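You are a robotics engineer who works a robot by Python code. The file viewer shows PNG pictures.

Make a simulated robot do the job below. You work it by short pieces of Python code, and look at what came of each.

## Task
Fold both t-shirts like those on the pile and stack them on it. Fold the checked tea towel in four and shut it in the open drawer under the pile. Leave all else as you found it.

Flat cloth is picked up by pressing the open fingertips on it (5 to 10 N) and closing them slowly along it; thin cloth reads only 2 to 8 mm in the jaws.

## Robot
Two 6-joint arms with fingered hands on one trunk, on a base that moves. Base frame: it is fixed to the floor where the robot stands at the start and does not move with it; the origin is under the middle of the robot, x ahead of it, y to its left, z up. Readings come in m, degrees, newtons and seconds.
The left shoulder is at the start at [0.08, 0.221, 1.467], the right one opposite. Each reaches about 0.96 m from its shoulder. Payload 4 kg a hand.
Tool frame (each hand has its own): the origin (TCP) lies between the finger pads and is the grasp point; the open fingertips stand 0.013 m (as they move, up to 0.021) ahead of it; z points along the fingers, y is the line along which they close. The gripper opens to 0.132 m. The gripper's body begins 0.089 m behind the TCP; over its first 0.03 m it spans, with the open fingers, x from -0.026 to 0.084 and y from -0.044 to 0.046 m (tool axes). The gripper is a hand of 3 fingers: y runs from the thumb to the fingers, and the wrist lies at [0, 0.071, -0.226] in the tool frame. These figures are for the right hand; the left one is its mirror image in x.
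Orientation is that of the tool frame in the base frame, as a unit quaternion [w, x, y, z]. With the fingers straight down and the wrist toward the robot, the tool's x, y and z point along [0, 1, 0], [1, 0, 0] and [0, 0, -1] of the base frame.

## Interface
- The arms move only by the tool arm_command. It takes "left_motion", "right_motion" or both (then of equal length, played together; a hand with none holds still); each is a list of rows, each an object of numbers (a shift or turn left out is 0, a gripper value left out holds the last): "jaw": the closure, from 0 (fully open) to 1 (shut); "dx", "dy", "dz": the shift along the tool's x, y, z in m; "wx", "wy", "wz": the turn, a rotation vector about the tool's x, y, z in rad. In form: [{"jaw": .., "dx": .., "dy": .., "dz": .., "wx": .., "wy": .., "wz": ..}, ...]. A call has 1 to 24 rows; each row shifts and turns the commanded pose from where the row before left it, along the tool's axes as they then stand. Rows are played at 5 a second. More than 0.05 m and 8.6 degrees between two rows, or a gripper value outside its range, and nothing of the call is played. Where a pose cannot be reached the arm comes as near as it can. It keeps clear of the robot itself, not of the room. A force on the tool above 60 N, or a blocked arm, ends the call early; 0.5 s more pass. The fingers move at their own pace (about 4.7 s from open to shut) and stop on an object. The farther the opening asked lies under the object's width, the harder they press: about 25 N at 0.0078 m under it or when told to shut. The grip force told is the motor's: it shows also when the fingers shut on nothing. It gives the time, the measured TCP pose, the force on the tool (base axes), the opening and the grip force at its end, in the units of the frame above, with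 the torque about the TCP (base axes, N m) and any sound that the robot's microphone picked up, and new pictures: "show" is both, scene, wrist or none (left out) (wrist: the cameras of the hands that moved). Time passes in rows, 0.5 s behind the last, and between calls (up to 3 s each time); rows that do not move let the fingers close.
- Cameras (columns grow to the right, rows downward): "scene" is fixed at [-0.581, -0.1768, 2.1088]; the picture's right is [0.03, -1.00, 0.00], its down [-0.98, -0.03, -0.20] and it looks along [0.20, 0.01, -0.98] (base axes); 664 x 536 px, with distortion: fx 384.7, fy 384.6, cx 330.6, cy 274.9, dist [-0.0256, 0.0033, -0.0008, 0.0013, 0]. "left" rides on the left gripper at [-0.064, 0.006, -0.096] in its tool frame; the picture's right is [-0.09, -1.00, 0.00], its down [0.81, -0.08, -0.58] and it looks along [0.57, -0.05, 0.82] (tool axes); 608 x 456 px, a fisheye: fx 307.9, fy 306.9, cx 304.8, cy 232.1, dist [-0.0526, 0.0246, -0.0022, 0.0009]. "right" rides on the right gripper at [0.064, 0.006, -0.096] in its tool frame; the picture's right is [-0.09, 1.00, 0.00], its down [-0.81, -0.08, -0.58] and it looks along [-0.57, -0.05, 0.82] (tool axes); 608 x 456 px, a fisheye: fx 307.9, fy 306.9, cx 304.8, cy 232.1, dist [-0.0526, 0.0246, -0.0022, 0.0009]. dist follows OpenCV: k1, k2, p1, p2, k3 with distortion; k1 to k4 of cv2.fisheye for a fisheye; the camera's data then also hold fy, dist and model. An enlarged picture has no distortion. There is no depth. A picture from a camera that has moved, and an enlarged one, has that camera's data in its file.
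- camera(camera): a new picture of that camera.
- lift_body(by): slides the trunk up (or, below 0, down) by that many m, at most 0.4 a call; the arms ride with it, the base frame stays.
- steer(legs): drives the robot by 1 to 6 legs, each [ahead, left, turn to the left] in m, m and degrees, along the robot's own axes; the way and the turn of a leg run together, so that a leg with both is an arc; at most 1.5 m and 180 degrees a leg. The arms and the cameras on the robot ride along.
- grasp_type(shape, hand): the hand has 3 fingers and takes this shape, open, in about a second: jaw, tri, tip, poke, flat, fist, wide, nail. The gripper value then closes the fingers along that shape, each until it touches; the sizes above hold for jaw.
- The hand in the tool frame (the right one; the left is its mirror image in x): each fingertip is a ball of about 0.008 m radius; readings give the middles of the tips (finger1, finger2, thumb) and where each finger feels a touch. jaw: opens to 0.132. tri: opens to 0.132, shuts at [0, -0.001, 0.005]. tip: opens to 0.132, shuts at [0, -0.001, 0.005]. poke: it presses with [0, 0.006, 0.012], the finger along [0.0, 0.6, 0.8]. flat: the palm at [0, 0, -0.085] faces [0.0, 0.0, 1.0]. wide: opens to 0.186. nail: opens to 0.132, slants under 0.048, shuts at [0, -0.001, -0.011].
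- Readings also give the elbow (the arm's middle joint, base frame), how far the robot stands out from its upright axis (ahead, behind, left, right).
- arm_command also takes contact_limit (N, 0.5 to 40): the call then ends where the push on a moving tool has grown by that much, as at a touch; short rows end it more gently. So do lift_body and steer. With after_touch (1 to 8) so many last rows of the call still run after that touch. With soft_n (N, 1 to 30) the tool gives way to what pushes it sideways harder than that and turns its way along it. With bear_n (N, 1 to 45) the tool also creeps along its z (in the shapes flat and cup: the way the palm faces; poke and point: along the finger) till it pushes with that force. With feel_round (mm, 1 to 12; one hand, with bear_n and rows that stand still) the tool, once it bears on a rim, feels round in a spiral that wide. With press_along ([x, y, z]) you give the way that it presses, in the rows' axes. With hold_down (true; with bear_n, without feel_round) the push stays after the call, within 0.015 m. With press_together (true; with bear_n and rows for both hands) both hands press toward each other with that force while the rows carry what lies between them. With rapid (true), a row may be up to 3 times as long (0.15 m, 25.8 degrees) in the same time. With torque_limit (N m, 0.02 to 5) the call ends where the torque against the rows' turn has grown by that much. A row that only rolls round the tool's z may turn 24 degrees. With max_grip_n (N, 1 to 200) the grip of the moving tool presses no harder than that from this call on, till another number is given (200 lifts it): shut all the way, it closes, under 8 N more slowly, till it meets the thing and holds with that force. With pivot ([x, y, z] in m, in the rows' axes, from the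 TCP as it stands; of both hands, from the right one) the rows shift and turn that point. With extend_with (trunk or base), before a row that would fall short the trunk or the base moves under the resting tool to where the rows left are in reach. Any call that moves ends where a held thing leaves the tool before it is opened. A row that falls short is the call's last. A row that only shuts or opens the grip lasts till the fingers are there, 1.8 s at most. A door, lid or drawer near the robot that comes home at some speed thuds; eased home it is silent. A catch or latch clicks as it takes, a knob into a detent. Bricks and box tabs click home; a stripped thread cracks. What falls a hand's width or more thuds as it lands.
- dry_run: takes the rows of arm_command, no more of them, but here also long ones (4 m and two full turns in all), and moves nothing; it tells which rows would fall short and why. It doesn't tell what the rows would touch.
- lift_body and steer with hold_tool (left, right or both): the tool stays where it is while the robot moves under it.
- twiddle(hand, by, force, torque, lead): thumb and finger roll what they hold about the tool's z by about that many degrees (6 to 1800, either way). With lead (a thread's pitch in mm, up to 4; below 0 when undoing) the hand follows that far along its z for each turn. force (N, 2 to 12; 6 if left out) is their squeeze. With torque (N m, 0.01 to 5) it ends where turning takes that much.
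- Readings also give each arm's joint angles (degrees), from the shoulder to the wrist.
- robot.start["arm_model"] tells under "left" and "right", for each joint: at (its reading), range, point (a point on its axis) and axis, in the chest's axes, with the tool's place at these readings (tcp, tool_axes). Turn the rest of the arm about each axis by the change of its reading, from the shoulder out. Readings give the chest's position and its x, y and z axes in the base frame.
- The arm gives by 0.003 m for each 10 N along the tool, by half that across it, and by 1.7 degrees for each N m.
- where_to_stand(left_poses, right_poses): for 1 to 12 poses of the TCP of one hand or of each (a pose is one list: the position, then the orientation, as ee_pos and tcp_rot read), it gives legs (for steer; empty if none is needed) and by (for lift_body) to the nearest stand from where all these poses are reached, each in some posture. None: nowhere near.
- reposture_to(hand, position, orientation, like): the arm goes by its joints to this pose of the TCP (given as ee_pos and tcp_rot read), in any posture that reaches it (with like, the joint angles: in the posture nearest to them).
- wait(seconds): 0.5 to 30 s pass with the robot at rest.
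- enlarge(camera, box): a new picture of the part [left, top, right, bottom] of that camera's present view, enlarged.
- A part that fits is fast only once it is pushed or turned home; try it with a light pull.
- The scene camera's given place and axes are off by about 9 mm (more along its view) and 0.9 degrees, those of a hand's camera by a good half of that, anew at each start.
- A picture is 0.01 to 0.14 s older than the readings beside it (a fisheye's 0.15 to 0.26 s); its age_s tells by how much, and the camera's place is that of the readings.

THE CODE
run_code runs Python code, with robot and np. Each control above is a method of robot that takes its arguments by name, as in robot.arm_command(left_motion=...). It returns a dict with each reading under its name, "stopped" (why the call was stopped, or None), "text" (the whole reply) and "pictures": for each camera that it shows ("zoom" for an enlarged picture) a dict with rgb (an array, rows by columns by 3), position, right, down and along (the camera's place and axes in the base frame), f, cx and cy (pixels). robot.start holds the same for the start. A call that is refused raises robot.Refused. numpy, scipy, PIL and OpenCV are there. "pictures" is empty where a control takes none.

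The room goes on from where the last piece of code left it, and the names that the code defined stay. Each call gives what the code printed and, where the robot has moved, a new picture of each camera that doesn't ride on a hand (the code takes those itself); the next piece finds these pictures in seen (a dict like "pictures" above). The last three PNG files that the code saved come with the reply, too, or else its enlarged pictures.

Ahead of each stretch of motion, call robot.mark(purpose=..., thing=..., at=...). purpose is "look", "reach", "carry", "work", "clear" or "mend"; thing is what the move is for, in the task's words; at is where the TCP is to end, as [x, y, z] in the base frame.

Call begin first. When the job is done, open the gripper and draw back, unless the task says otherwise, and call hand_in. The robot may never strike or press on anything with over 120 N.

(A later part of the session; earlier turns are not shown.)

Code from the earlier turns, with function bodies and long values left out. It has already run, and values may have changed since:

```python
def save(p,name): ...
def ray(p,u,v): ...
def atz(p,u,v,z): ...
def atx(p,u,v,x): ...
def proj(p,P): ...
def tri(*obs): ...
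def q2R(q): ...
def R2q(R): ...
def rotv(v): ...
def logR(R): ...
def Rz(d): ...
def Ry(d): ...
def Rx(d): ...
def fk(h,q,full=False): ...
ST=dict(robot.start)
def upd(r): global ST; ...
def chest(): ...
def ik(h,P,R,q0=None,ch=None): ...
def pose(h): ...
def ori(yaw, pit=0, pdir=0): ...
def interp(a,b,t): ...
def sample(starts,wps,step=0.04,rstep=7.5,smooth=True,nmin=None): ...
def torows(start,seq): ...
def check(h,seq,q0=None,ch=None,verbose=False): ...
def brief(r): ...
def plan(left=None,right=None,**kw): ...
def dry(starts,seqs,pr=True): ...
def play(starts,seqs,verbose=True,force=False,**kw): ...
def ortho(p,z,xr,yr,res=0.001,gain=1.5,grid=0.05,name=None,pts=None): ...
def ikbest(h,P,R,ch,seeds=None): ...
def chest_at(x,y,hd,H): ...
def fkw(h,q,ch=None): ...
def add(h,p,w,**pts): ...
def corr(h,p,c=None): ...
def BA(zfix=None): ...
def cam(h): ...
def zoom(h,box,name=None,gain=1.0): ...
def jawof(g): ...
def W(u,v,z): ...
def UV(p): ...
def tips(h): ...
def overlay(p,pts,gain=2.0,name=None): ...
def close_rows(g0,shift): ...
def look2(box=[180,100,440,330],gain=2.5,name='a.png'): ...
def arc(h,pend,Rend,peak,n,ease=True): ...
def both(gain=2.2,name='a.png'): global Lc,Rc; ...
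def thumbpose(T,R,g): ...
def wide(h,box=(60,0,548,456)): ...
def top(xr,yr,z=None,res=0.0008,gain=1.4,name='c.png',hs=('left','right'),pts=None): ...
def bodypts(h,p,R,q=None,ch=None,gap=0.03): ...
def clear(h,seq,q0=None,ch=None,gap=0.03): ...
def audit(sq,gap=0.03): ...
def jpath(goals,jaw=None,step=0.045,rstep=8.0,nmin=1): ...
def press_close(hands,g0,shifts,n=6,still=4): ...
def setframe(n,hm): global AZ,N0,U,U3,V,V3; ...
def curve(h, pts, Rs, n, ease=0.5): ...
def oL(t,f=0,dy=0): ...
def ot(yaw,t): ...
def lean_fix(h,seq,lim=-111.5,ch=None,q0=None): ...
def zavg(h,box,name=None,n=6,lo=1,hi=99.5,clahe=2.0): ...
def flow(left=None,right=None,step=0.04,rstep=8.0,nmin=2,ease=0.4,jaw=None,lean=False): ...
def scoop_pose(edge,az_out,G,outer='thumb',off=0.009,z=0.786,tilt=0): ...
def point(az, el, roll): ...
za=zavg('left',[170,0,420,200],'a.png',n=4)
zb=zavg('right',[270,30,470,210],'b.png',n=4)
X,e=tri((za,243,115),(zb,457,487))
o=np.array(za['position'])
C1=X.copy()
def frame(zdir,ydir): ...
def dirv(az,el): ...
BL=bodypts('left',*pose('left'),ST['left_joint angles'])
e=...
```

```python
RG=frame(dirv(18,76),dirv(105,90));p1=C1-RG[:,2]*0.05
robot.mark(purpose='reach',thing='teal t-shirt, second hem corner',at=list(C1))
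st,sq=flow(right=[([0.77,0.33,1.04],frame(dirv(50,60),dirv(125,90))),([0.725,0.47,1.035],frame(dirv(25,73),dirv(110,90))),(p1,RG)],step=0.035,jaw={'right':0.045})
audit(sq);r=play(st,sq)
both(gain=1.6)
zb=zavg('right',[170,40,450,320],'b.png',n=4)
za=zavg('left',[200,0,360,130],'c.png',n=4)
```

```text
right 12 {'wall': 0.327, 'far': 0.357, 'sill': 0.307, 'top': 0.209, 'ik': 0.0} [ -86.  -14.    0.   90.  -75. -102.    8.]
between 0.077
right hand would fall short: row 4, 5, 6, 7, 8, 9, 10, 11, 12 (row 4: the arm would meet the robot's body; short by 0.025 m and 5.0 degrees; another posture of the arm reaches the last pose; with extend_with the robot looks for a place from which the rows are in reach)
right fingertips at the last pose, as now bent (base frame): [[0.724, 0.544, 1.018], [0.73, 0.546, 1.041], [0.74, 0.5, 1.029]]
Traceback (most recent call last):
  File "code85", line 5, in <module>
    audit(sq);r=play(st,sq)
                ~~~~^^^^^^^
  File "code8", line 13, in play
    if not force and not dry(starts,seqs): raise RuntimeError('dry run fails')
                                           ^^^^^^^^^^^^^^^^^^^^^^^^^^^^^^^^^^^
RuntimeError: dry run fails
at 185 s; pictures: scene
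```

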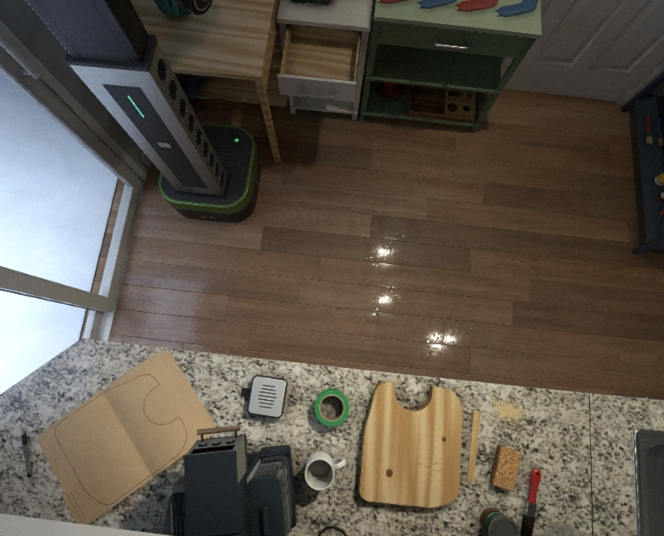

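```python
pl,Rl=pose('left')
for P in([0.93,0.47,1.18],[0.95,0.50,1.18]):
  for rot in(0,20,35,50):
    out=None
    for a in range(0,40,4):
        R=Rz(-25)@Ry(-a)@Rz(25)@Rz(rot)@Rl;q,e=ik('left',P,R)
        if e<1e-3 and q[5]>-113: out=(a,q.round());break
    Cn=np.array(P)+Rz(rot)@(C1-pl)
    RGn=frame(dirv(-10+rot,78),dirv(80+rot,90));qr,er=ik('right',Cn-RGn[:,2]*0.05,RGn,[-40,0,0,100,-50,-80,-20])
    print(P,rot,out,Cn,qr.round(),round(er,3))
```

```text
[0.93, 0.47, 1.18] 0 (0, array([ -33.,   14.,    0.,  112.,  -46., -106.,  -99.])) [0.8739 0.4644 1.0211] [ -68.    1.    0.   75.  -74. -111.   12.] 0.0
[0.93, 0.47, 1.18] 20 (12, array([ -37.,   11.,    0.,  113.,  -52., -111.,  -76.])) [0.8792 0.4455 1.0211] [-61. -16.   0.  90. -82. -85.   7.] 0.0
[0.93, 0.47, 1.18] 35 (28, array([ -39.,    7.,    0.,  115.,  -52., -110.,  -50.])) [0.8873 0.4332 1.0211] [-44. -24.   0.  96. -91. -55.   7.] 0.0
[0.93, 0.47, 1.18] 50 None [0.8982 0.4234 1.0211] [ -19.  -25.    0.   97. -118.  -18.   24.] 0.0
[0.95, 0.5, 1.18] 0 (0, array([ -28.,   13.,    0.,  113.,  -44., -103., -102.])) [0.8939 0.4944 1.0211] [ -67.    7.    0.   68.  -74. -110.   13.] 0.0
[0.95, 0.5, 1.18] 20 (8, array([ -31.,   13.,    0.,  111.,  -51., -111.,  -82.])) [0.8992 0.4755 1.0211] [-61. -10.   0.  86. -82. -85.   6.] 0.0
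[0.95, 0.5, 1.18] 35 (24, array([ -34.,    8.,    0.,  114.,  -51., -110.,  -57.])) [0.9073 0.4632 1.0211] [-47. -19.   0.  93. -89. -57.   6.] 0.0
[0.95, 0.5, 1.18] 50 (36, array([ -34.,    6.,    0.,  116.,  -46., -111.,  -35.])) [0.9182 0.4534 1.0211] [ -25.  -21.    0.   94. -107.  -23.   14.] 0.0
at 185 s; pictures: none, as the robot has not moved
```

```python
RLn=Rz(-25)@Ry(-9)@Rz(25)@Rz(20)@Rl;PLn=np.array([0.95,0.50,1.19])
RG=frame(dirv(14,78),dirv(104,90))
st,sq=flow(left=[(PLn,RLn)],right=[([0.80,0.32,1.04],frame(dirv(48,62),dirv(125,90))),([0.795,0.445,1.035],RG)],step=0.03,jaw={'right':0.045})
audit(sq);r=play(st,sq)
both(gain=1.6)
zb=zavg('right',[170,20,450,320],'b.png',n=4)
za=zavg('left',[180,0,400,180],'c.png',n=4)
```

```text
left 11 {'wall': 0.154, 'far': 0.27, 'sill': 9.0, 'top': 0.364, 'ik': 0.0} [ -32.   13.    0.  113.  -51. -111.  -82.]
right 11 {'wall': 0.393, 'far': 0.354, 'sill': 0.304, 'top': 0.21, 'ik': 0.0} [-67. -20.   0.  94. -81. -88.   8.]
between 0.091
right hand would fall short: row 4, 5, 6, 7, 8, 9, 10, 11 (row 4: the arm would meet the robot's body; short by 0.014 m and 4.0 degrees; another posture of the arm reaches the last pose; with extend_with the robot looks for a place from which the rows are in reach)
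left fingertips at the last pose, as now bent (base frame): [[0.939, 0.499, 1.184], [0.959, 0.488, 1.193], [0.949, 0.502, 1.191]]
right fingertips at the last pose, as now bent (base frame): [[0.793, 0.469, 1.022], [0.798, 0.471, 1.046], [0.806, 0.423, 1.034]]
Traceback (most recent call last):
  File "code87", line 5, in <module>
    audit(sq);r=play(st,sq)
                ~~~~^^^^^^^
  File "code8", line 13, in play
    if not force and not dry(starts,seqs): raise RuntimeError('dry run fails')
                                           ^^^^^^^^^^^^^^^^^^^^^^^^^^^^^^^^^^^
RuntimeError: dry run fails
at 185 s; pictures: scene
```

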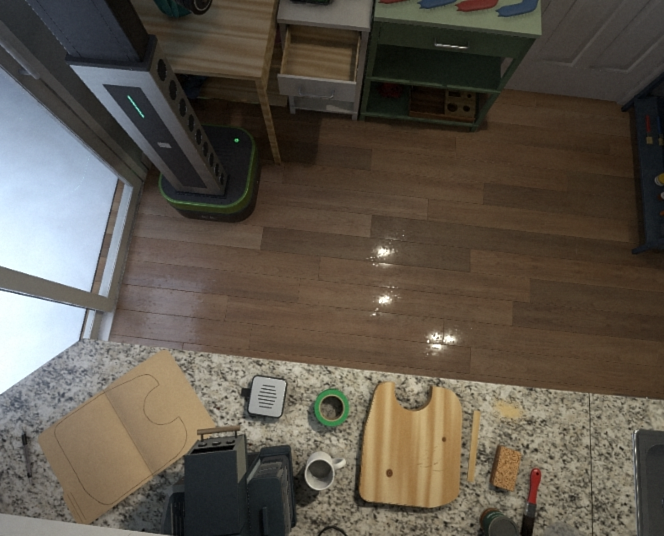

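```python
check('right',sq['right'],verbose=True)
qg,e=ik('right',[0.83,0.455,1.033],RG,[-60,-10,0,90,-80,-85,7]);print(qg,e)
st2,sq2=jpath({'right':[qg]},jaw={'right':jawof(0.045)},step=0.035)
n=len(sq2['right']);sq2['left']=curve('left',[PLn]*1,[RLn],n//2,0.5);sq2['left']+=[sq2['left'][-1]]*(n-n//2);st2['left']=pose('left')
audit(sq2);print(dry(st2,sq2))
for x in sq2['right'][::2]: print(x[0],x[1][:,2])
```

```text
[0.8162 0.2157 1.048 ] [  29.  -11.    0.  111.   32.  -74. -154.] 0.0
[0.812  0.2359 1.0462] [  27.  -16.    0.  114.   34.  -66. -154.] 0.0
[0.8076 0.2591 1.0442] [  24.  -22.    0.  116.   37.  -56. -154.] 0.0
[0.8037 0.2844 1.0422] [  20.  -27.    0.  116.   39.  -43. -154.] 0.0
[0.8007 0.3108 1.0405] [  12.  -32.    0.  115.   41.  -28. -152.] 0.0
[0.7989 0.3376 1.0391] [  -3.  -35.    0.  114.   -2.  -11. -102.] 0.0
[0.7974 0.3637 1.0378] [-24. -36.   0. 111. -76. -27. -19.] 0.0
[0.7963 0.3883 1.0367] [-43. -33.   0. 108. -82. -50.  -5.] 0.0
[0.7955 0.4106 1.0359] [-56. -28.   0. 103. -82. -68.   1.] 0.0
[0.7951 0.4298 1.0353] [-63. -24.   0.  98. -81. -80.   5.] 0.0
[0.795 0.445 1.035] [-67. -20.   0.  94. -81. -88.   8.] 0.0
[-61.4226 -15.6738   0.      90.5543 -82.5795 -82.1326   6.3469] 9.119186232726802e-12
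left 17 {'wall': 0.156, 'far': 0.27, 'sill': 9.0, 'top': 0.364, 'ik': 0.0} [ -32.   13.    0.  113.  -51. -111.  -82.]
right 17 {'wall': 0.381, 'far': 0.352, 'sill': 0.302, 'top': 0.177, 'ik': 0.0} [-61. -16.   0.  91. -83. -82.   6.]
between 0.083
True
[0.8191 0.2232 1.0324] [ 0.0869  0.7279 -0.6802]
[0.8153 0.2656 0.9944] [ 0.0508  0.6739 -0.7371]
[0.8105 0.2961 0.9552] [ 0.072   0.5403 -0.8384]
[0.8111 0.3125 0.9269] [ 0.1739  0.3396 -0.9244]
[0.8209 0.324  0.9201] [ 0.3546  0.1479 -0.9232]
[0.8348 0.3423 0.9338] [ 0.5688  0.0382 -0.8216]
[0.8446 0.3718 0.9613] [ 0.7617  0.0304 -0.6472]
[0.8441 0.4109 0.996 ] [ 0.8947  0.1073 -0.4336]
[0.83  0.455 1.033] [ 0.9491  0.2366 -0.2079]
at 185 s; pictures: scene
```

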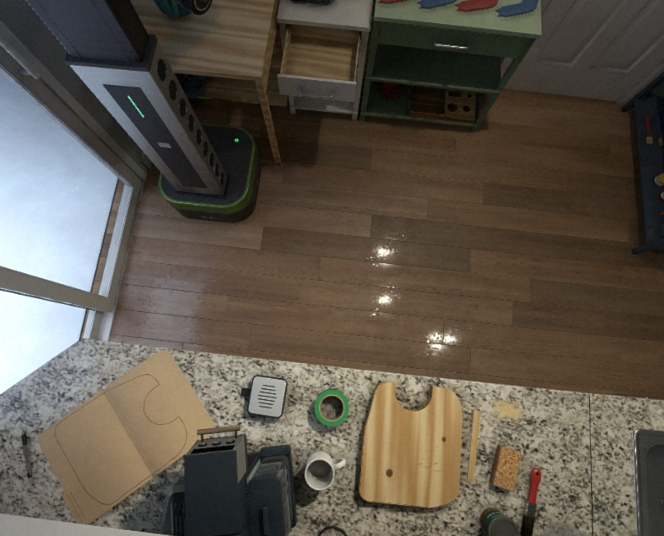

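```python
r=play(st2,sq2)
both(gain=1.6)
zb=zavg('right',[170,20,450,320],'b.png',n=4)
za=zavg('left',[180,0,400,180],'c.png',n=4)
```

```text
t=190.0 stopped=None
 left p=[0.9497, 0.4999, 1.1898] F=[-1.8, 0.0, -0.3] gap=0.0068 gf=25.3 q=[-31.7, 13.2, 0.0, 113.0, -51.4, -111.0, -82.6]
 right p=[0.8308, 0.4556, 1.0321] F=[0.9, -8.2, -0.9] gap=0.0446 gf=0.1 q=[-61.8, -15.5, 0.0, 90.3, -82.6, -82.7, 6.6]
at 190 s; pictures: scene, a.png, b.png, c.png
```

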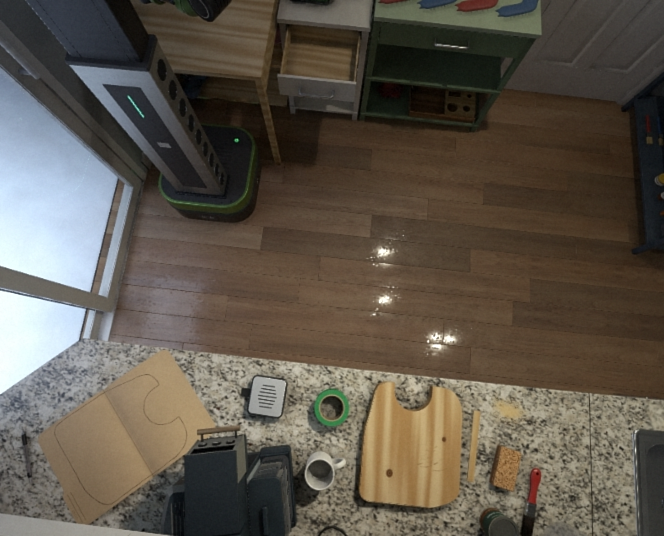

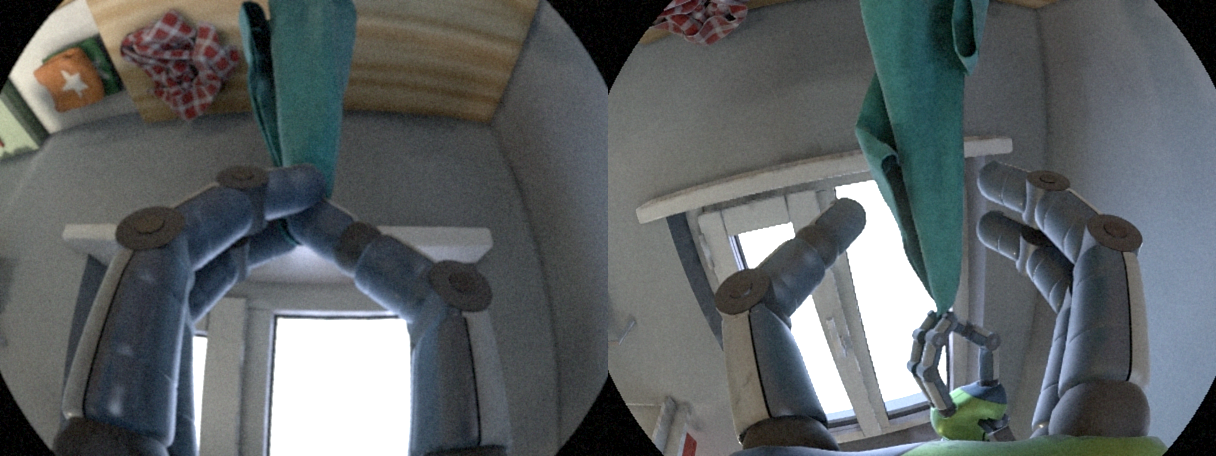

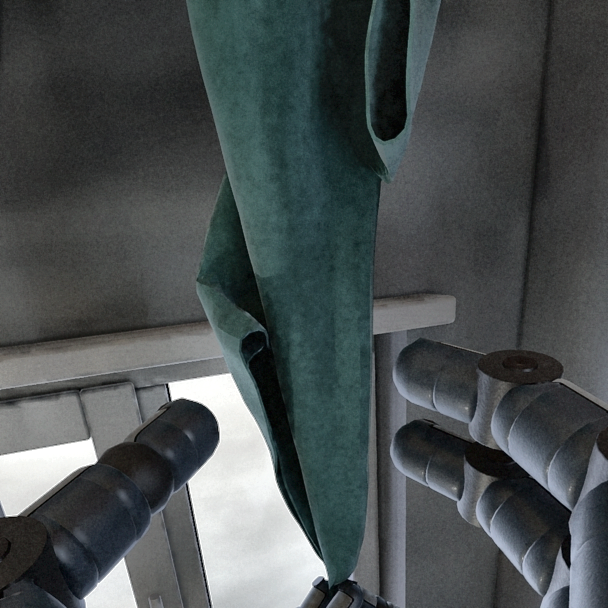

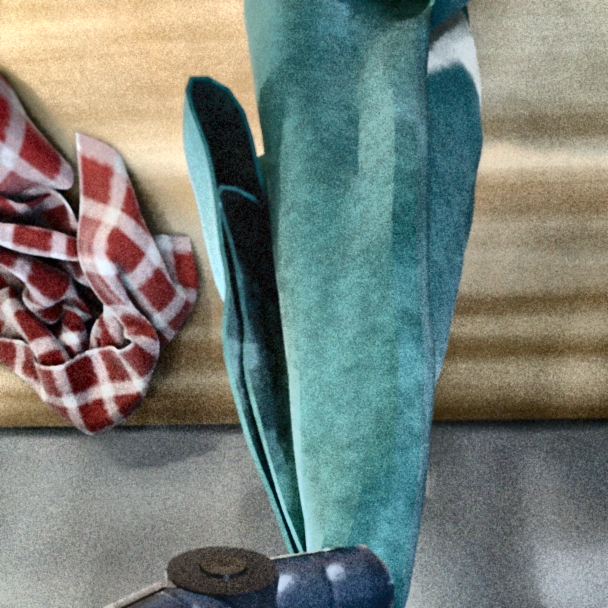

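```python
robot.mark(purpose='work',thing='teal t-shirt, let it hang free',at=[0.96,0.50,1.34])
pl,Rl=pose('left');pr,Rr=pose('right')
st,sq=flow(left=[([0.965,0.50,1.34],Rz(-25)@Ry(-14)@Rz(25)@Rl)],right=[(pr+[0,-0.005,0.06],Rr)],step=0.03)
sq['left']=lean_fix('left',sq['left'])
audit(sq);r=play(st,sq)
both(gain=1.6)
zb=zavg('right',[150,0,470,330],'b.png',n=4)
za=zavg('left',[180,0,400,180],'c.png',n=4)
```

```text
lean [0. 2. 2. 4. 4. 4.]
left 6 {'wall': 0.209, 'far': 0.255, 'sill': 9.0, 'top': 0.386, 'ik': 0.0} [ -32.   20.    0.  128.  -56. -111.  -88.]
right 6 {'wall': 0.381, 'far': 0.386, 'sill': 0.336, 'top': 0.215, 'ik': 0.0} [-61. -19.   0. 103. -81. -83.  -3.]
between 0.042
t=192.3 stopped=None
 left p=[0.9647, 0.5, 1.3403] F=[-2.0, -0.1, -1.1] gap=0.0068 gf=24.8 q=[-32.0, 19.8, 0.0, 128.3, -55.7, -111.7, -87.5]
 right p=[0.8305, 0.4507, 1.0927] F=[0.8, -8.1, -1.1] gap=0.0446 gf=0.1 q=[-61.3, -18.8, 0.0, 103.2, -81.7, -83.6, -2.9]
at 193 s; pictures: scene, a.png, b.png, c.png
```

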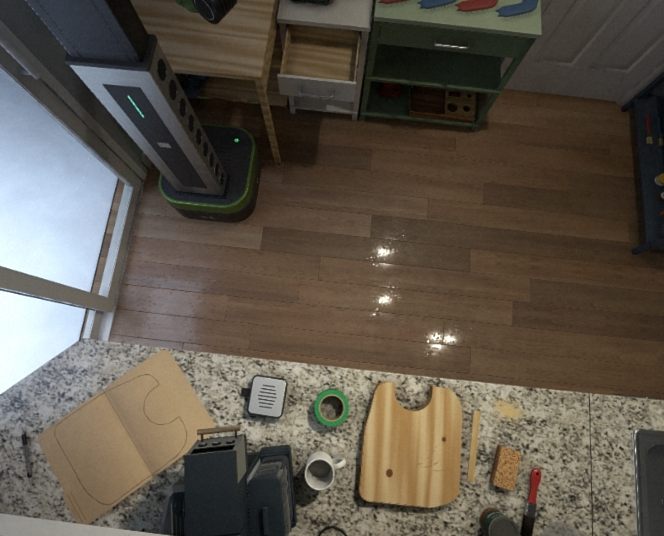

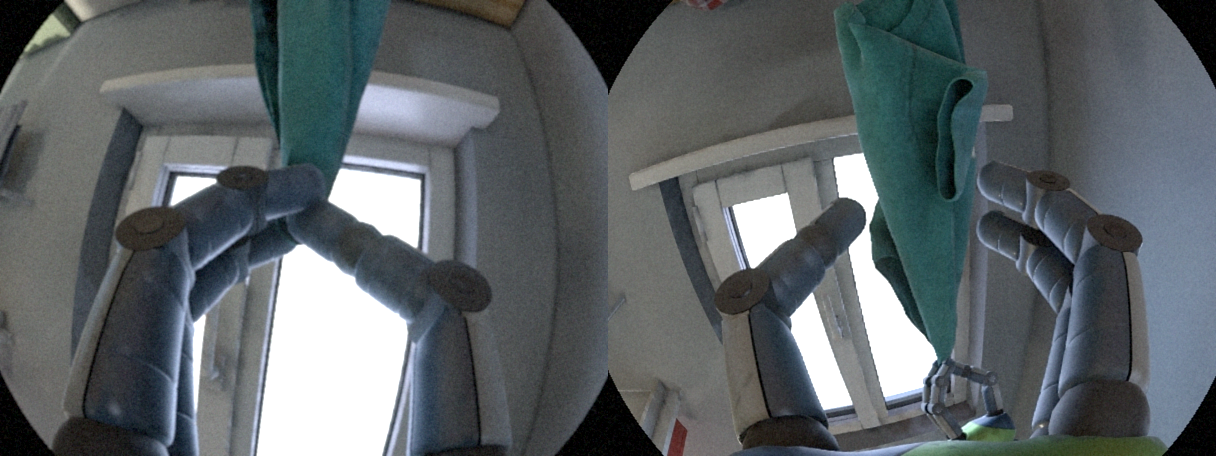

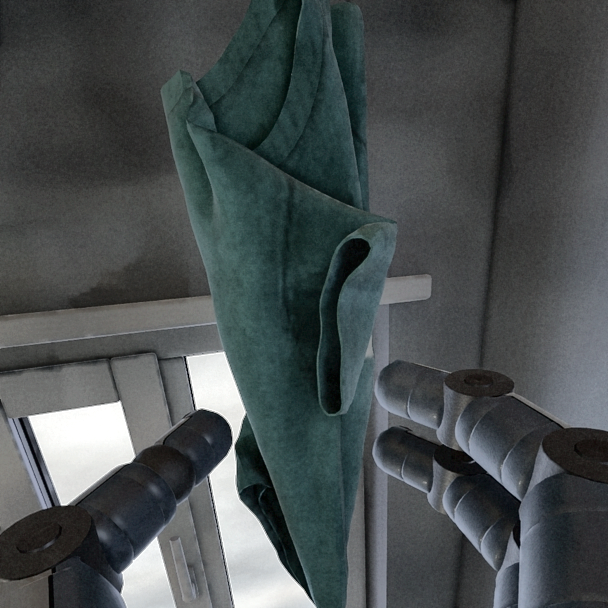

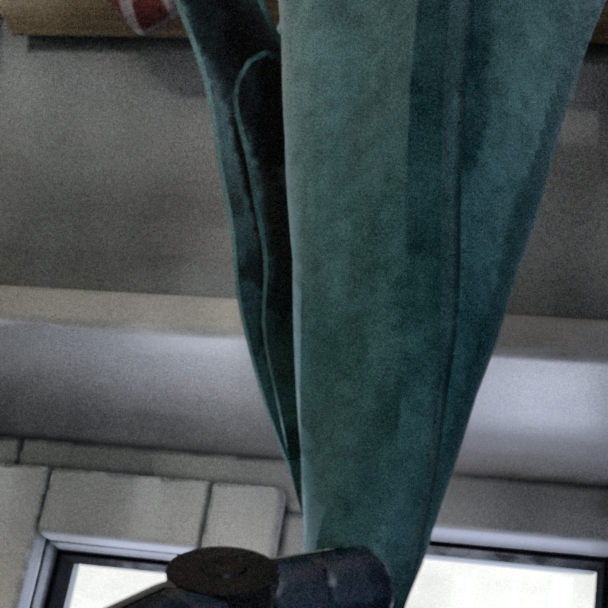

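```python
za=zavg('left',[60,0,548,120],'a.png',n=4);print(za['f'],za['cx'],za['cy'],za['position'],za['along'])
zb2=zavg('right',[290,50,410,220],'b.png',n=4)
o=np.array(zb['position']);print(o)
for uv in[(398,222),(330,412),(352,240),(180,75)]:
    d=ray(zb,*uv);print(uv,[ ((o+d*t).round(3),proj(za,o+d*t)[0].round()) for t in(0.15,0.18,0.21)])
```

```text
141.7 303.8 303.8 [0.8563 0.5169 1.3656] [ 0.9686 -0.169  -0.1826]
[0.7191 0.4274 1.0487]
(398, 222) [(array([0.852, 0.495, 1.033]), array([ 360., -461.])), (array([0.879, 0.508, 1.03 ]), array([ 373., -237.])), (array([0.905, 0.522, 1.026]), array([ 380., -113.]))]
(330, 412) [(array([0.856, 0.47 , 1.094]), array([ 282., -366.])), (array([0.883, 0.478, 1.103]), array([ 308., -144.])), (array([0.91 , 0.487, 1.112]), array([322., -23.]))]
(352, 240) [(array([0.859, 0.481, 1.036]), array([ 327., -368.])), (array([0.886, 0.492, 1.034]), array([ 343., -178.])), (array([0.914, 0.503, 1.031]), array([352., -70.]))]
(180, 75) [(array([0.859, 0.433, 0.994]), array([ 253., -319.])), (array([0.886, 0.434, 0.983]), array([ 275., -167.])), (array([0.914, 0.436, 0.972]), array([287., -76.]))]
at 193 s; pictures: a.png, b.png
```

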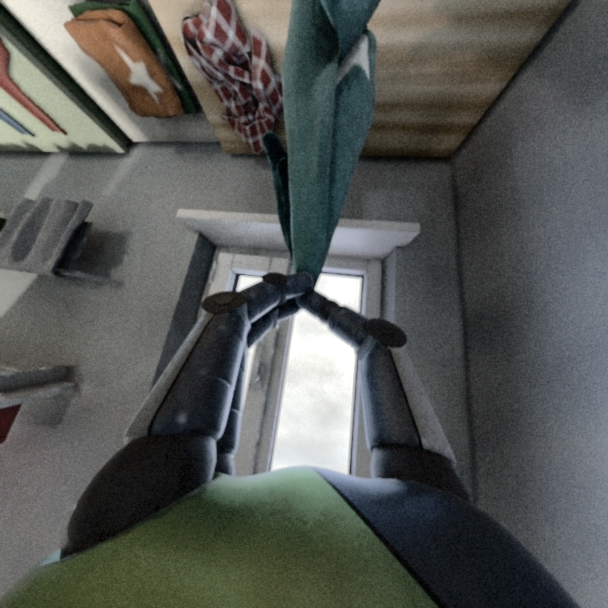

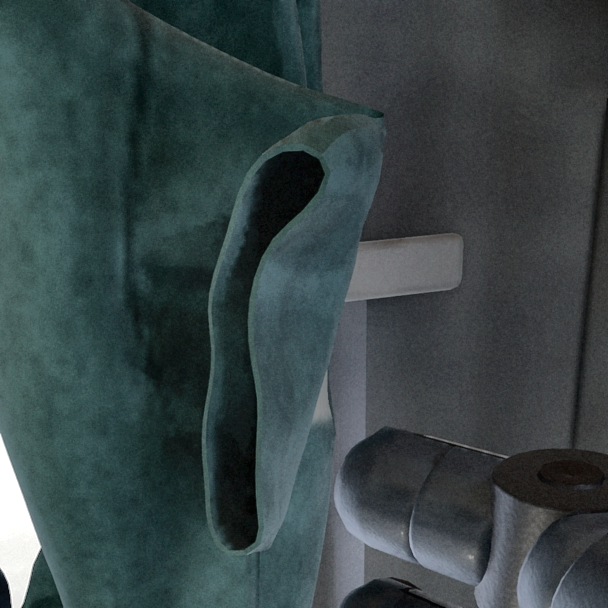

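```python
Zc1=zb2
RG=frame(dirv(22,80),dirv(112,90))
robot.mark(purpose='reach',thing='teal t-shirt, cuff',at=[0.935,0.505,1.055])
st,sq=flow(right=[([0.868,0.478,1.066],RG)],step=0.015)
audit(sq);r=play(st,sq)
Zc2=zavg('right',[200,30,440,290],'b.png',n=4)
```

```text
right 5 {'wall': 0.364, 'far': 0.35, 'sill': 0.3, 'top': 0.237, 'ik': 0.0} [-54. -15.   0.  94. -86. -67.   2.]
between 0.046
t=194.4 stopped=None
 left p=[0.9647, 0.4992, 1.3406] F=[-2.0, -0.2, -1.0] gap=0.0068 gf=25.0 q=[-32.1, 19.9, 0.0, 128.2, -55.8, -111.8, -87.5]
 right p=[0.8686, 0.4776, 1.0655] F=[1.0, -7.9, -1.3] gap=0.0446 gf=0.0 q=[-53.9, -15.1, 0.0, 94.5, -86.2, -67.7, 1.7]
at 194 s; pictures: scene, b.png
```

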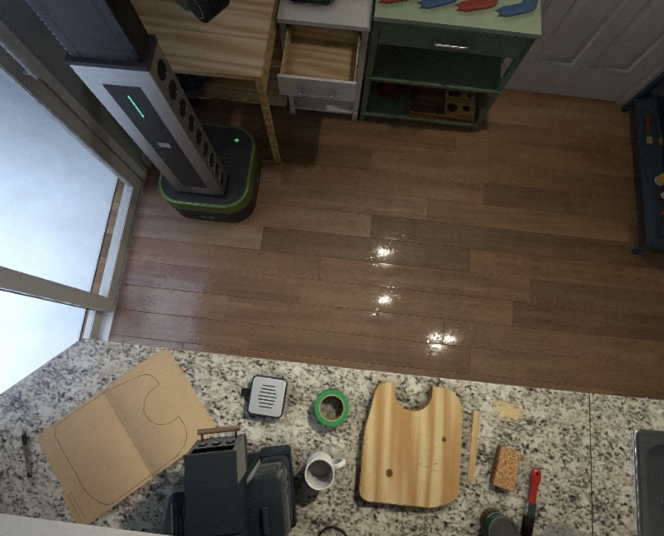

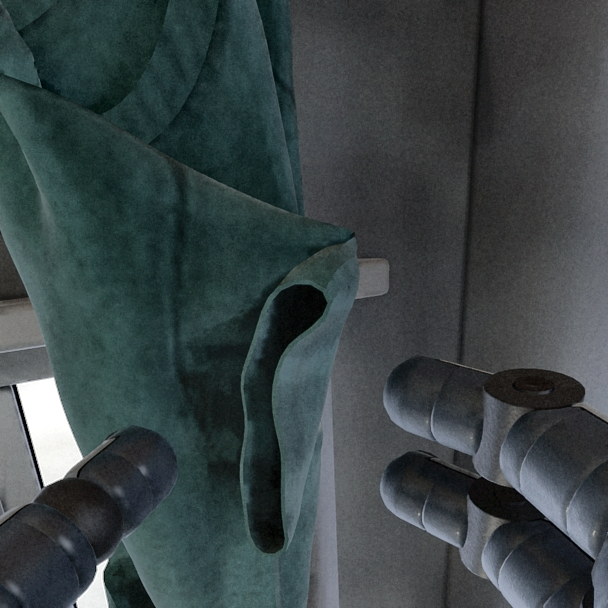

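```python
a=tri((Zc1,303,150),(Zc2,303,284));b=tri((Zc1,238,554),(Zc2,270,552));c_=tri((Zc1,385,116),(Zc2,356,236));d=tri((Zc1,140,25),(Zc2,178,163))
print(a,b,c_,d,np.linalg.norm(a[0]-b[0]))
pr,Rr=pose('right')
for x in(a,b,c_,d): print(Rr.T@(x[0]-pr))
```

```text
(array([0.9024, 0.5026, 1.0318]), [0.0001, 0.0001]) (array([0.9166, 0.4909, 1.1162]), [0.001, 0.001]) (array([0.9361, 0.5371, 1.0229]), [0.0005, 0.0005]) (array([0.9647, 0.4885, 0.9968]), [0.0014, 0.0014]) 0.08640433375098126
[0.0261 0.0107 0.0459]
[-0.0585 -0.0058  0.0398]
[0.0271 0.0301 0.0909]
[ 0.0514 -0.0255  0.1038]
at 194 s; pictures: none, as the robot has not moved
```

```python
Rn=Rz(12)@Rr
st,sq=flow(right=[(pr+Rr@np.array([-0.004,0.005,0.035]),Rz(8)@Rr),(pr+Rr@np.array([-0.004,0.014,0.068]),Rn)],step=0.014)
audit(sq);r=play(st,sq,verbose=False)
zavg('right',[190,80,430,320],'a.png',n=3)
r=upd(robot.arm_command(right_motion=[dict(jaw=1.0),dict(jaw=1.0)]));brief(r)
zavg('right',[190,80,430,320],'b.png',n=3);
```

```text
right 6 {'wall': 0.335, 'far': 0.295, 'sill': 0.245, 'top': 0.229, 'ik': 0.0} [-43.  -9.   0.  87. -91. -45.   2.]
between 0.071
t=199.3 stopped=None
 left p=[0.9647, 0.4993, 1.3406] F=[-2.1, -0.1, -1.2] gap=0.0068 gf=25.0 q=[-32.1, 19.9, 0.0, 128.3, -55.8, -111.8, -87.5]
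 right p=[0.9259, 0.5157, 1.0578] F=[0.9, -8.2, -0.3] gap=0.0 gf=25.6 q=[-43.2, -8.9, 0.0, 87.9, -90.1, -45.3, 1.4]
at 200 s; pictures: scene, a.png, b.png
```

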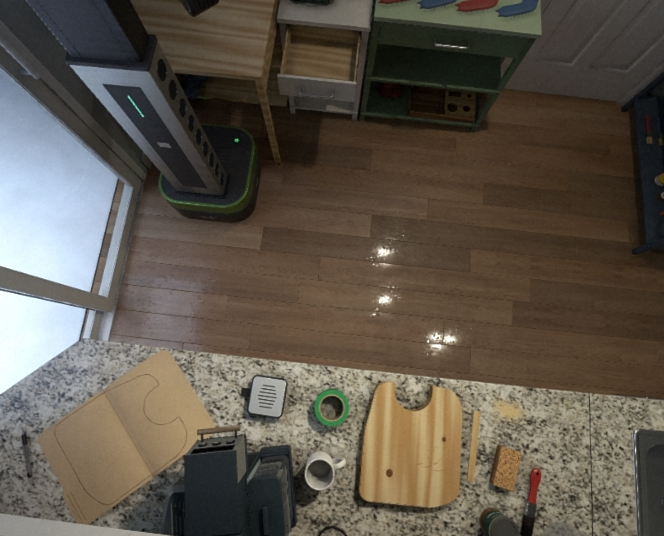

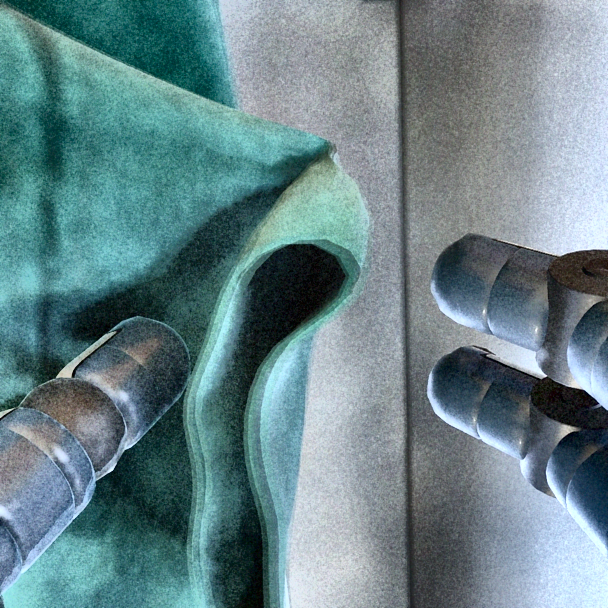

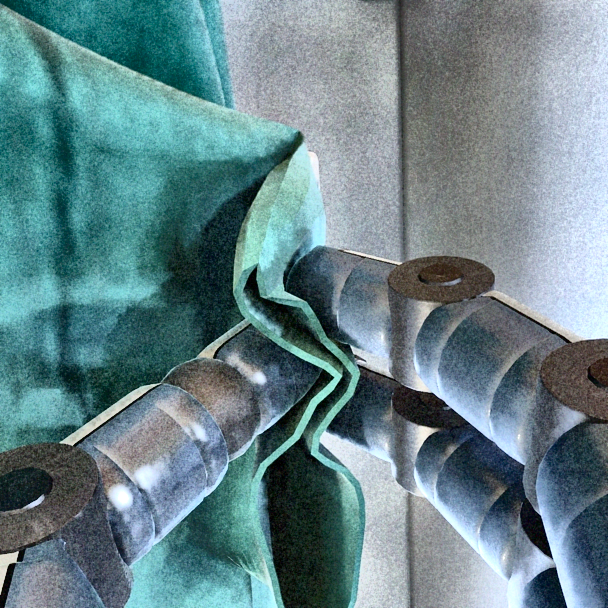

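```python
robot.mark(purpose='work',thing='teal t-shirt, spread it between the hands',at=[1.02,0.47,1.24])
pl,Rl=pose('left');pr,Rr=pose('right')
RLe=Ry(-22)@ori(-88);RRe=ori(168,12,20)
mid=lambda A,B,t: A@rotv(logR(A.T@B)*t)
st,sq=flow(left=[([0.985,0.60,1.325],mid(Rl,RLe,0.3)),([1.005,0.69,1.27],mid(Rl,RLe,0.65)),([1.025,0.745,1.185],RLe)],
           right=[([0.955,0.485,1.075],mid(Rr,RRe,0.3)),([0.99,0.47,1.13],mid(Rr,RRe,0.65)),([1.02,0.47,1.235],RRe)],step=0.025)
print([round(float(np.linalg.norm(a[0]-b[0])),3) for a,b in zip(sq['left'],sq['right'])])
audit(sq);check('right',sq['right'],verbose=True);print(dry(st,sq))
```

```text
[0.283, 0.28, 0.277, 0.275, 0.272, 0.269, 0.264, 0.259, 0.255, 0.252, 0.25, 0.252, 0.256, 0.263, 0.271, 0.28]
left 16 {'wall': 0.064, 'far': 0.213, 'sill': 9.0, 'top': 0.394, 'ik': 0.0} [   1.   18.    0.  107.  -42. -103.  -95.]
right 16 {'wall': 0.342, 'far': 0.16, 'sill': 0.194, 'top': 0.236, 'ik': 0.0} [ -30.   27.    0.  102.  -24.  -83. -147.]
between 0.099
[0.9309 0.5093 1.0592] [-41.  -9.   0.  90. -86. -42.  -7.] 0.0
[0.9368 0.5021 1.0619] [-38.  -9.   0.  93. -81. -38. -18.] 0.0
[0.9434 0.4947 1.0659] [-35.  -9.   0.  96. -72. -36. -32.] 0.0
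[0.9506 0.4881 1.0713] [-33.  -8.   0.  99. -62. -35. -48.] 0.0
[0.9582 0.4831 1.078 ] [-31.  -7.   0. 101. -51. -36. -65.] 0.0
[0.9664 0.4784 1.0877] [-29.  -5.   0. 103. -42. -39. -80.] 0.0
[0.9747 0.4742 1.1002] [-28.  -2.   0. 105. -34. -43. -94.] 0.0
[0.9827 0.4712 1.1146] [ -28.    1.    0.  106.  -29.  -49. -106.] 0.0
[0.9898 0.47   1.1295] [ -27.    5.    0.  106.  -26.  -55. -115.] 0.0
[0.996  0.47   1.1449] [ -28.    9.    0.  106.  -25.  -60. -121.] 0.0
[1.0017 0.47   1.1609] [ -28.   12.    0.  106.  -24.  -65. -127.] 0.0
[1.0068 0.47   1.1773] [ -28.   15.    0.  105.  -23.  -70. -132.] 0.0
[1.0112 0.47   1.1934] [ -28.   19.    0.  105.  -23.  -74. -137.] 0.0
[1.0149 0.47   1.2088] [ -29.   22.    0.  104.  -24.  -78. -141.] 0.0
[1.0178 0.47   1.2229] [ -29.   25.    0.  103.  -24.  -81. -144.] 0.0
[1.02  0.47  1.235] [ -30.   27.    0.  102.  -24.  -83. -147.] 0.0
True
at 200 s; pictures: scene
```

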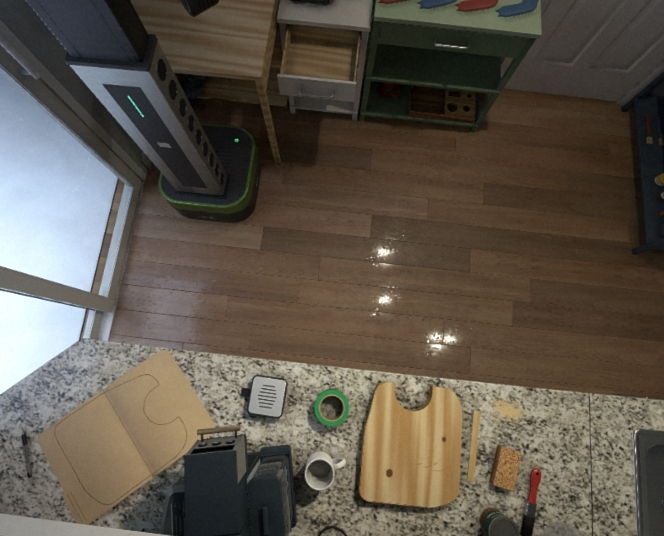

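```python
st,sq=flow(left=[([0.985,0.60,1.34],mid(Rl,RLe,0.3)),([1.005,0.695,1.29],mid(Rl,RLe,0.65)),([1.025,0.745,1.20],RLe)],
           right=[([0.955,0.48,1.095],mid(Rr,RRe,0.3)),([0.99,0.46,1.16],mid(Rr,RRe,0.65)),([1.02,0.47,1.25],RRe)],step=0.02)
print([round(float(np.linalg.norm(a[0]-b[0])),3) for a,b in zip(sq['left'],sq['right'])])
audit(sq);r=play(st,sq)
both(gain=1.6)
za=zavg('left',[60,0,548,260],'b.png',n=3)
zb=zavg('right',[120,0,490,300],'c.png',n=3)
```

```text
[0.282, 0.278, 0.274, 0.272, 0.27, 0.269, 0.269, 0.27, 0.269, 0.267, 0.266, 0.265, 0.264, 0.264, 0.264, 0.265, 0.266, 0.269, 0.272, 0.276, 0.28]
left 21 {'wall': 0.064, 'far': 0.213, 'sill': 9.0, 'top': 0.397, 'ik': 0.0} [   1.   19.    0.  109.  -42. -104.  -97.]
right 21 {'wall': 0.341, 'far': 0.16, 'sill': 0.205, 'top': 0.236, 'ik': 0.0} [ -30.   28.    0.  103.  -24.  -85. -148.]
between 0.096
t=205.9 stopped=None
 left p=[1.0237, 0.7464, 1.1993] F=[-1.3, -0.4, -0.3] gap=0.0068 gf=25.2 q=[1.1, 18.0, 0.0, 109.6, -42.7, -104.4, -96.9]
 right p=[1.0202, 0.4712, 1.2502] F=[-0.7, -0.6, -1.0] gap=0.0 gf=25.3 q=[-29.7, 27.9, 0.0, 103.3, -24.2, -85.7, -148.0]
at 207 s; pictures: scene, a.png, b.png, c.png
```

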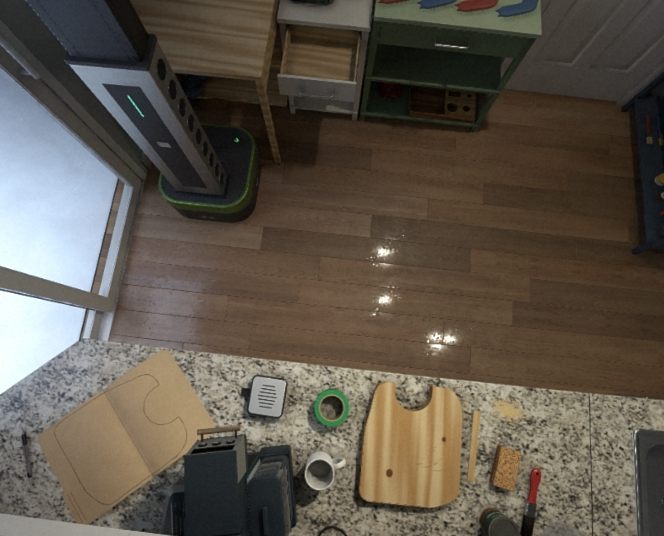

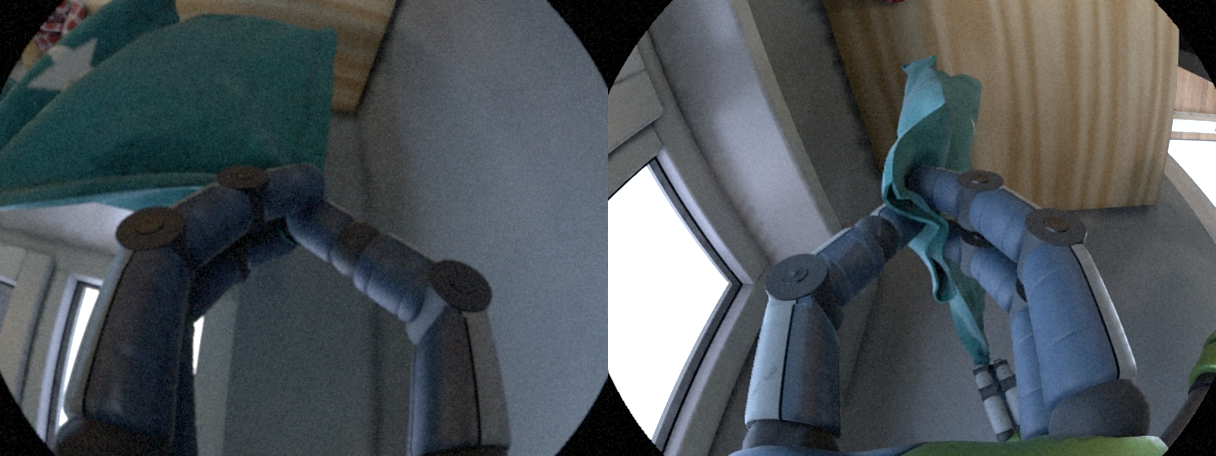

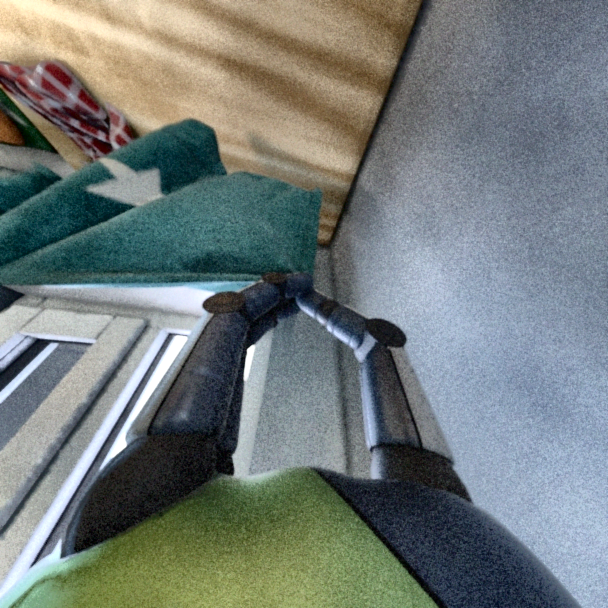

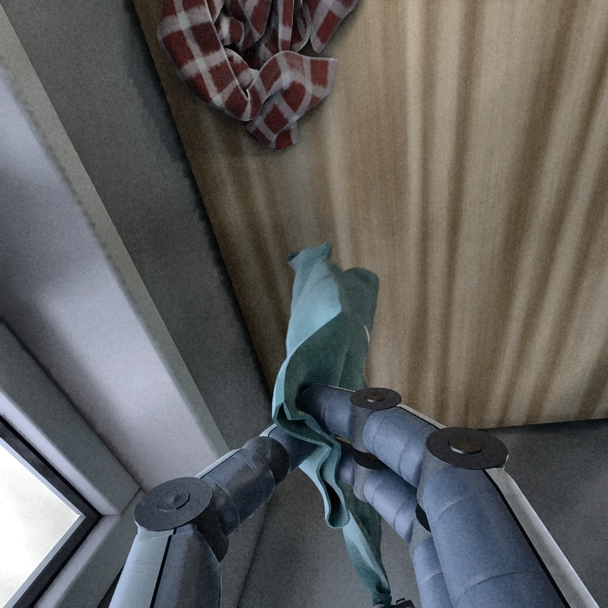

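```python
robot.mark(purpose='work',thing='teal t-shirt, lay it flat face down',at=[0.64,0.50,0.82])
pl,Rl=pose('left');pr,Rr=pose('right')
st,sq=flow(left=[([1.14,0.68,1.20],Rl)],right=[([1.135,0.42,1.31],Rr)],step=0.02)
audit(sq);r=play(st,sq)
r=upd(robot.lift_body(by=-0.09));brief(r)
both(gain=1.6)
za=zavg('left',[60,0,548,260],'b.png',n=3)
zb=zavg('right',[120,0,490,300],'c.png',n=3)
```

```text
left 9 {'wall': 0.067, 'far': 0.093, 'sill': 9.0, 'top': 0.399, 'ik': 0.0} [  -5.   35.    0.   81.  -44. -100.  -85.]
right 9 {'wall': 0.366, 'far': 0.042, 'sill': 9.0, 'top': 0.432, 'ik': 0.0} [ -20.   45.    0.   84.  -17.  -80. -154.]
between 0.106
t=210.0 stopped=None
 left p=[1.14, 0.68, 1.2005] F=[-1.2, -0.4, -0.1] gap=0.0068 gf=25.6 q=[-5.0, 34.9, 0.0, 82.0, -43.6, -100.1, -85.6]
 right p=[1.134, 0.4195, 1.311] F=[-0.6, 0.1, -1.0] gap=0.0 gf=25.4 q=[-20.2, 44.3, 0.0, 84.9, -17.4, -81.2, -154.1]
t=211.9 stopped=None
 left p=[1.1405, 0.6807, 1.1105] F=[-1.2, -0.9, 0.2] gap=0.0068 gf=24.7 q=[-5.0, 35.0, 0.0, 82.0, -43.6, -100.1, -85.6]
 right p=[1.1342, 0.4194, 1.2214] F=[-1.1, -0.4, -1.1] gap=0.0 gf=24.8 q=[-20.1, 44.4, 0.0, 84.8, -17.4, -81.2, -154.1]
at 213 s; pictures: scene, a.png, b.png, c.png
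```

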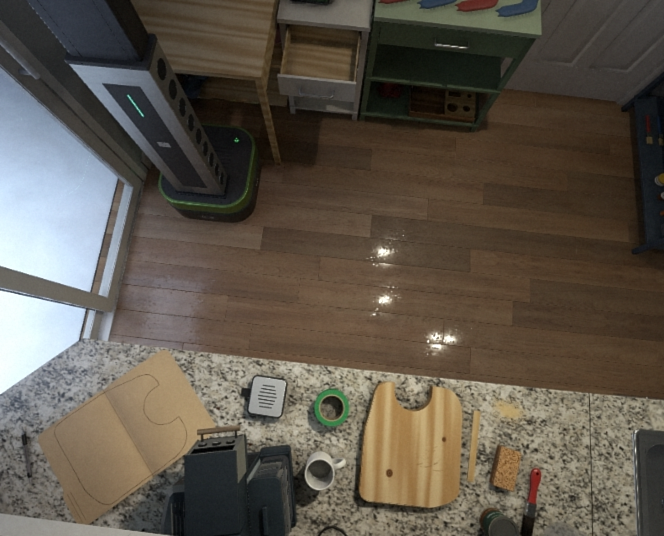

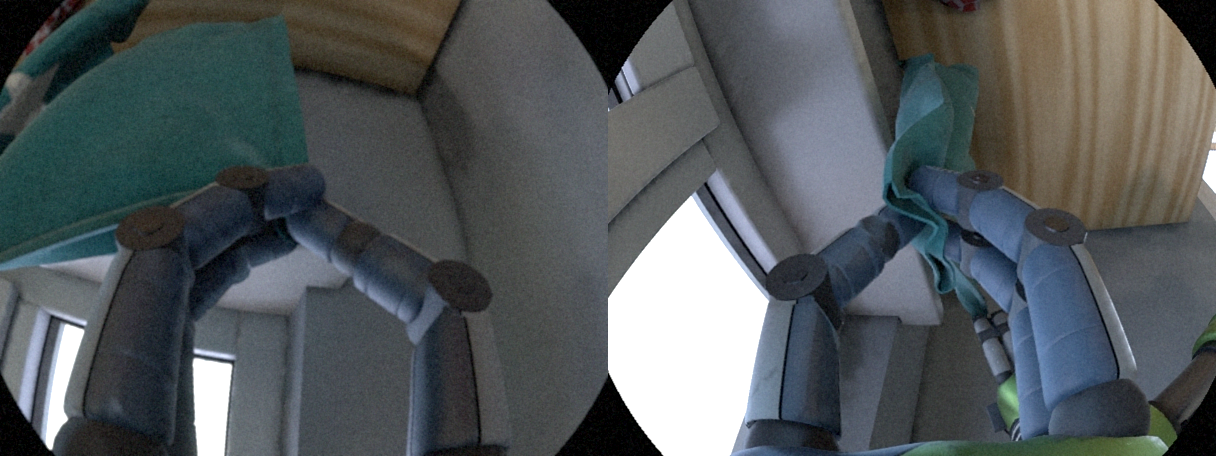

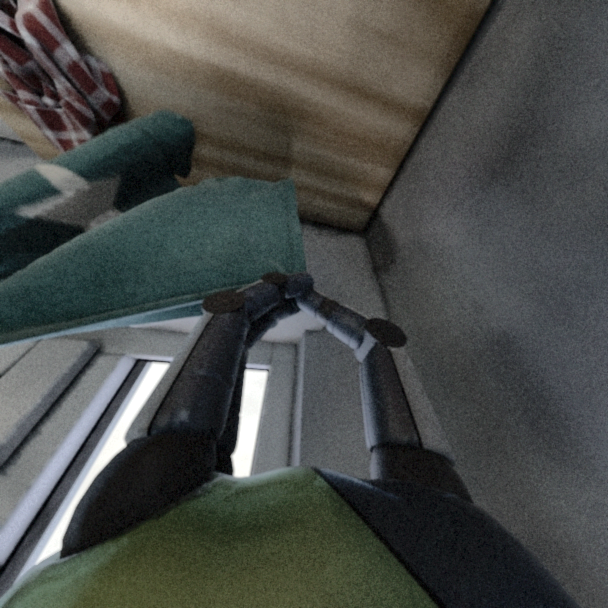

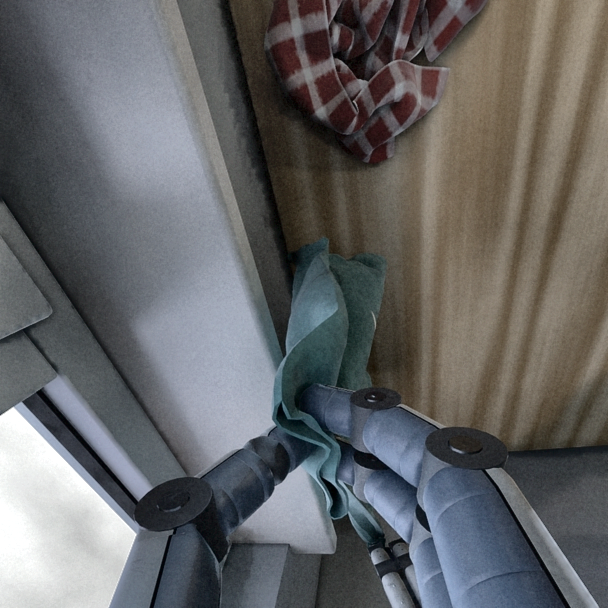

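```python
pl,Rl=pose('left');pr,Rr=pose('right')
st,sq=flow(left=[([1.05,0.70,1.04],Rl),([0.865,0.74,0.86],Ry(-12)@ori(-90)),([0.795,0.755,0.818],Ry(-5)@ori(-90)),([0.705,0.77,0.805],ori(-90))],
           right=[([1.044,0.44,1.15],Rr),([0.855,0.478,0.96],ori(168,15,10)),([0.755,0.485,0.878],ori(165,15,0)),([0.645,0.495,0.82],ori(160,10,0))],step=0.03)
print([round(float(np.linalg.norm(a[0]-b[0])),3) for a,b in zip(sq['left'],sq['right'])])
audit(sq);print(dry(st,sq))
```

```text
[0.283, 0.282, 0.281, 0.28, 0.279, 0.278, 0.277, 0.275, 0.274, 0.272, 0.271, 0.269, 0.269, 0.268, 0.269, 0.27, 0.271, 0.273, 0.275, 0.277, 0.279, 0.28, 0.28, 0.281, 0.281, 0.282, 0.282]
left 27 {'wall': 0.06, 'far': 0.105, 'sill': 0.055, 'top': 0.076, 'ik': 0.0} [  5. -24.   0. 104. -41. -82. -84.]
right 27 {'wall': 0.34, 'far': 0.056, 'sill': 0.166, 'top': 0.081, 'ik': 0.0} [-78. -15.   0.  97. -50. -86. -79.]
between 0.088
True
at 213 s; pictures: scene
```

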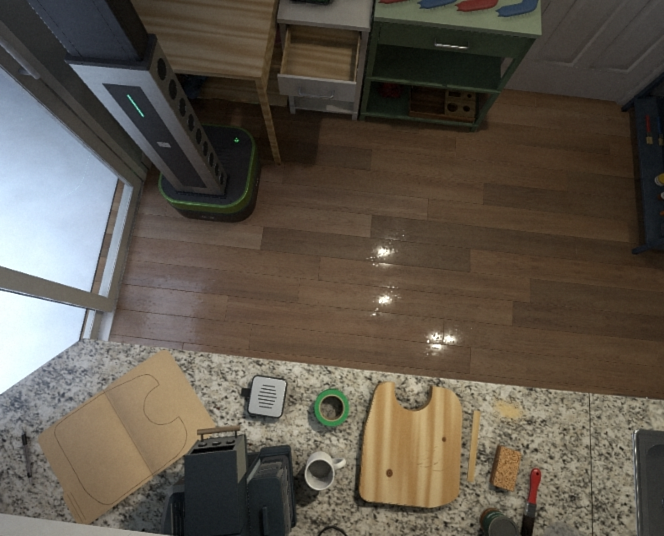

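```python
for a,b in zip(sq['left'],sq['right']):
    d=a[0]-b[0];L=np.linalg.norm(d);e=(0.285-L)/2*d/L;a[0]=a[0]+e;b[0]=b[0]-e
r=play(st,sq)
both(gain=1.8)
za=zavg('left',[0,60,500,420],'b.png',n=3)
zb=zavg('right',[0,0,420,400],'c.png',n=3)
```

```text
t=221.1 stopped=None
 left p=[0.7038, 0.7694, 0.8058] F=[-0.5, -0.6, 0.2] gap=0.0068 gf=25.2 q=[4.8, -24.0, 0.0, 104.0, -40.3, -81.9, -84.3]
 right p=[0.6456, 0.4927, 0.8193] F=[-0.2, -0.7, -0.6] gap=0.0 gf=25.4 q=[-77.2, -14.7, 0.0, 96.9, -49.8, -85.5, -79.6]
at 221 s; pictures: scene, a.png, b.png, c.png
```

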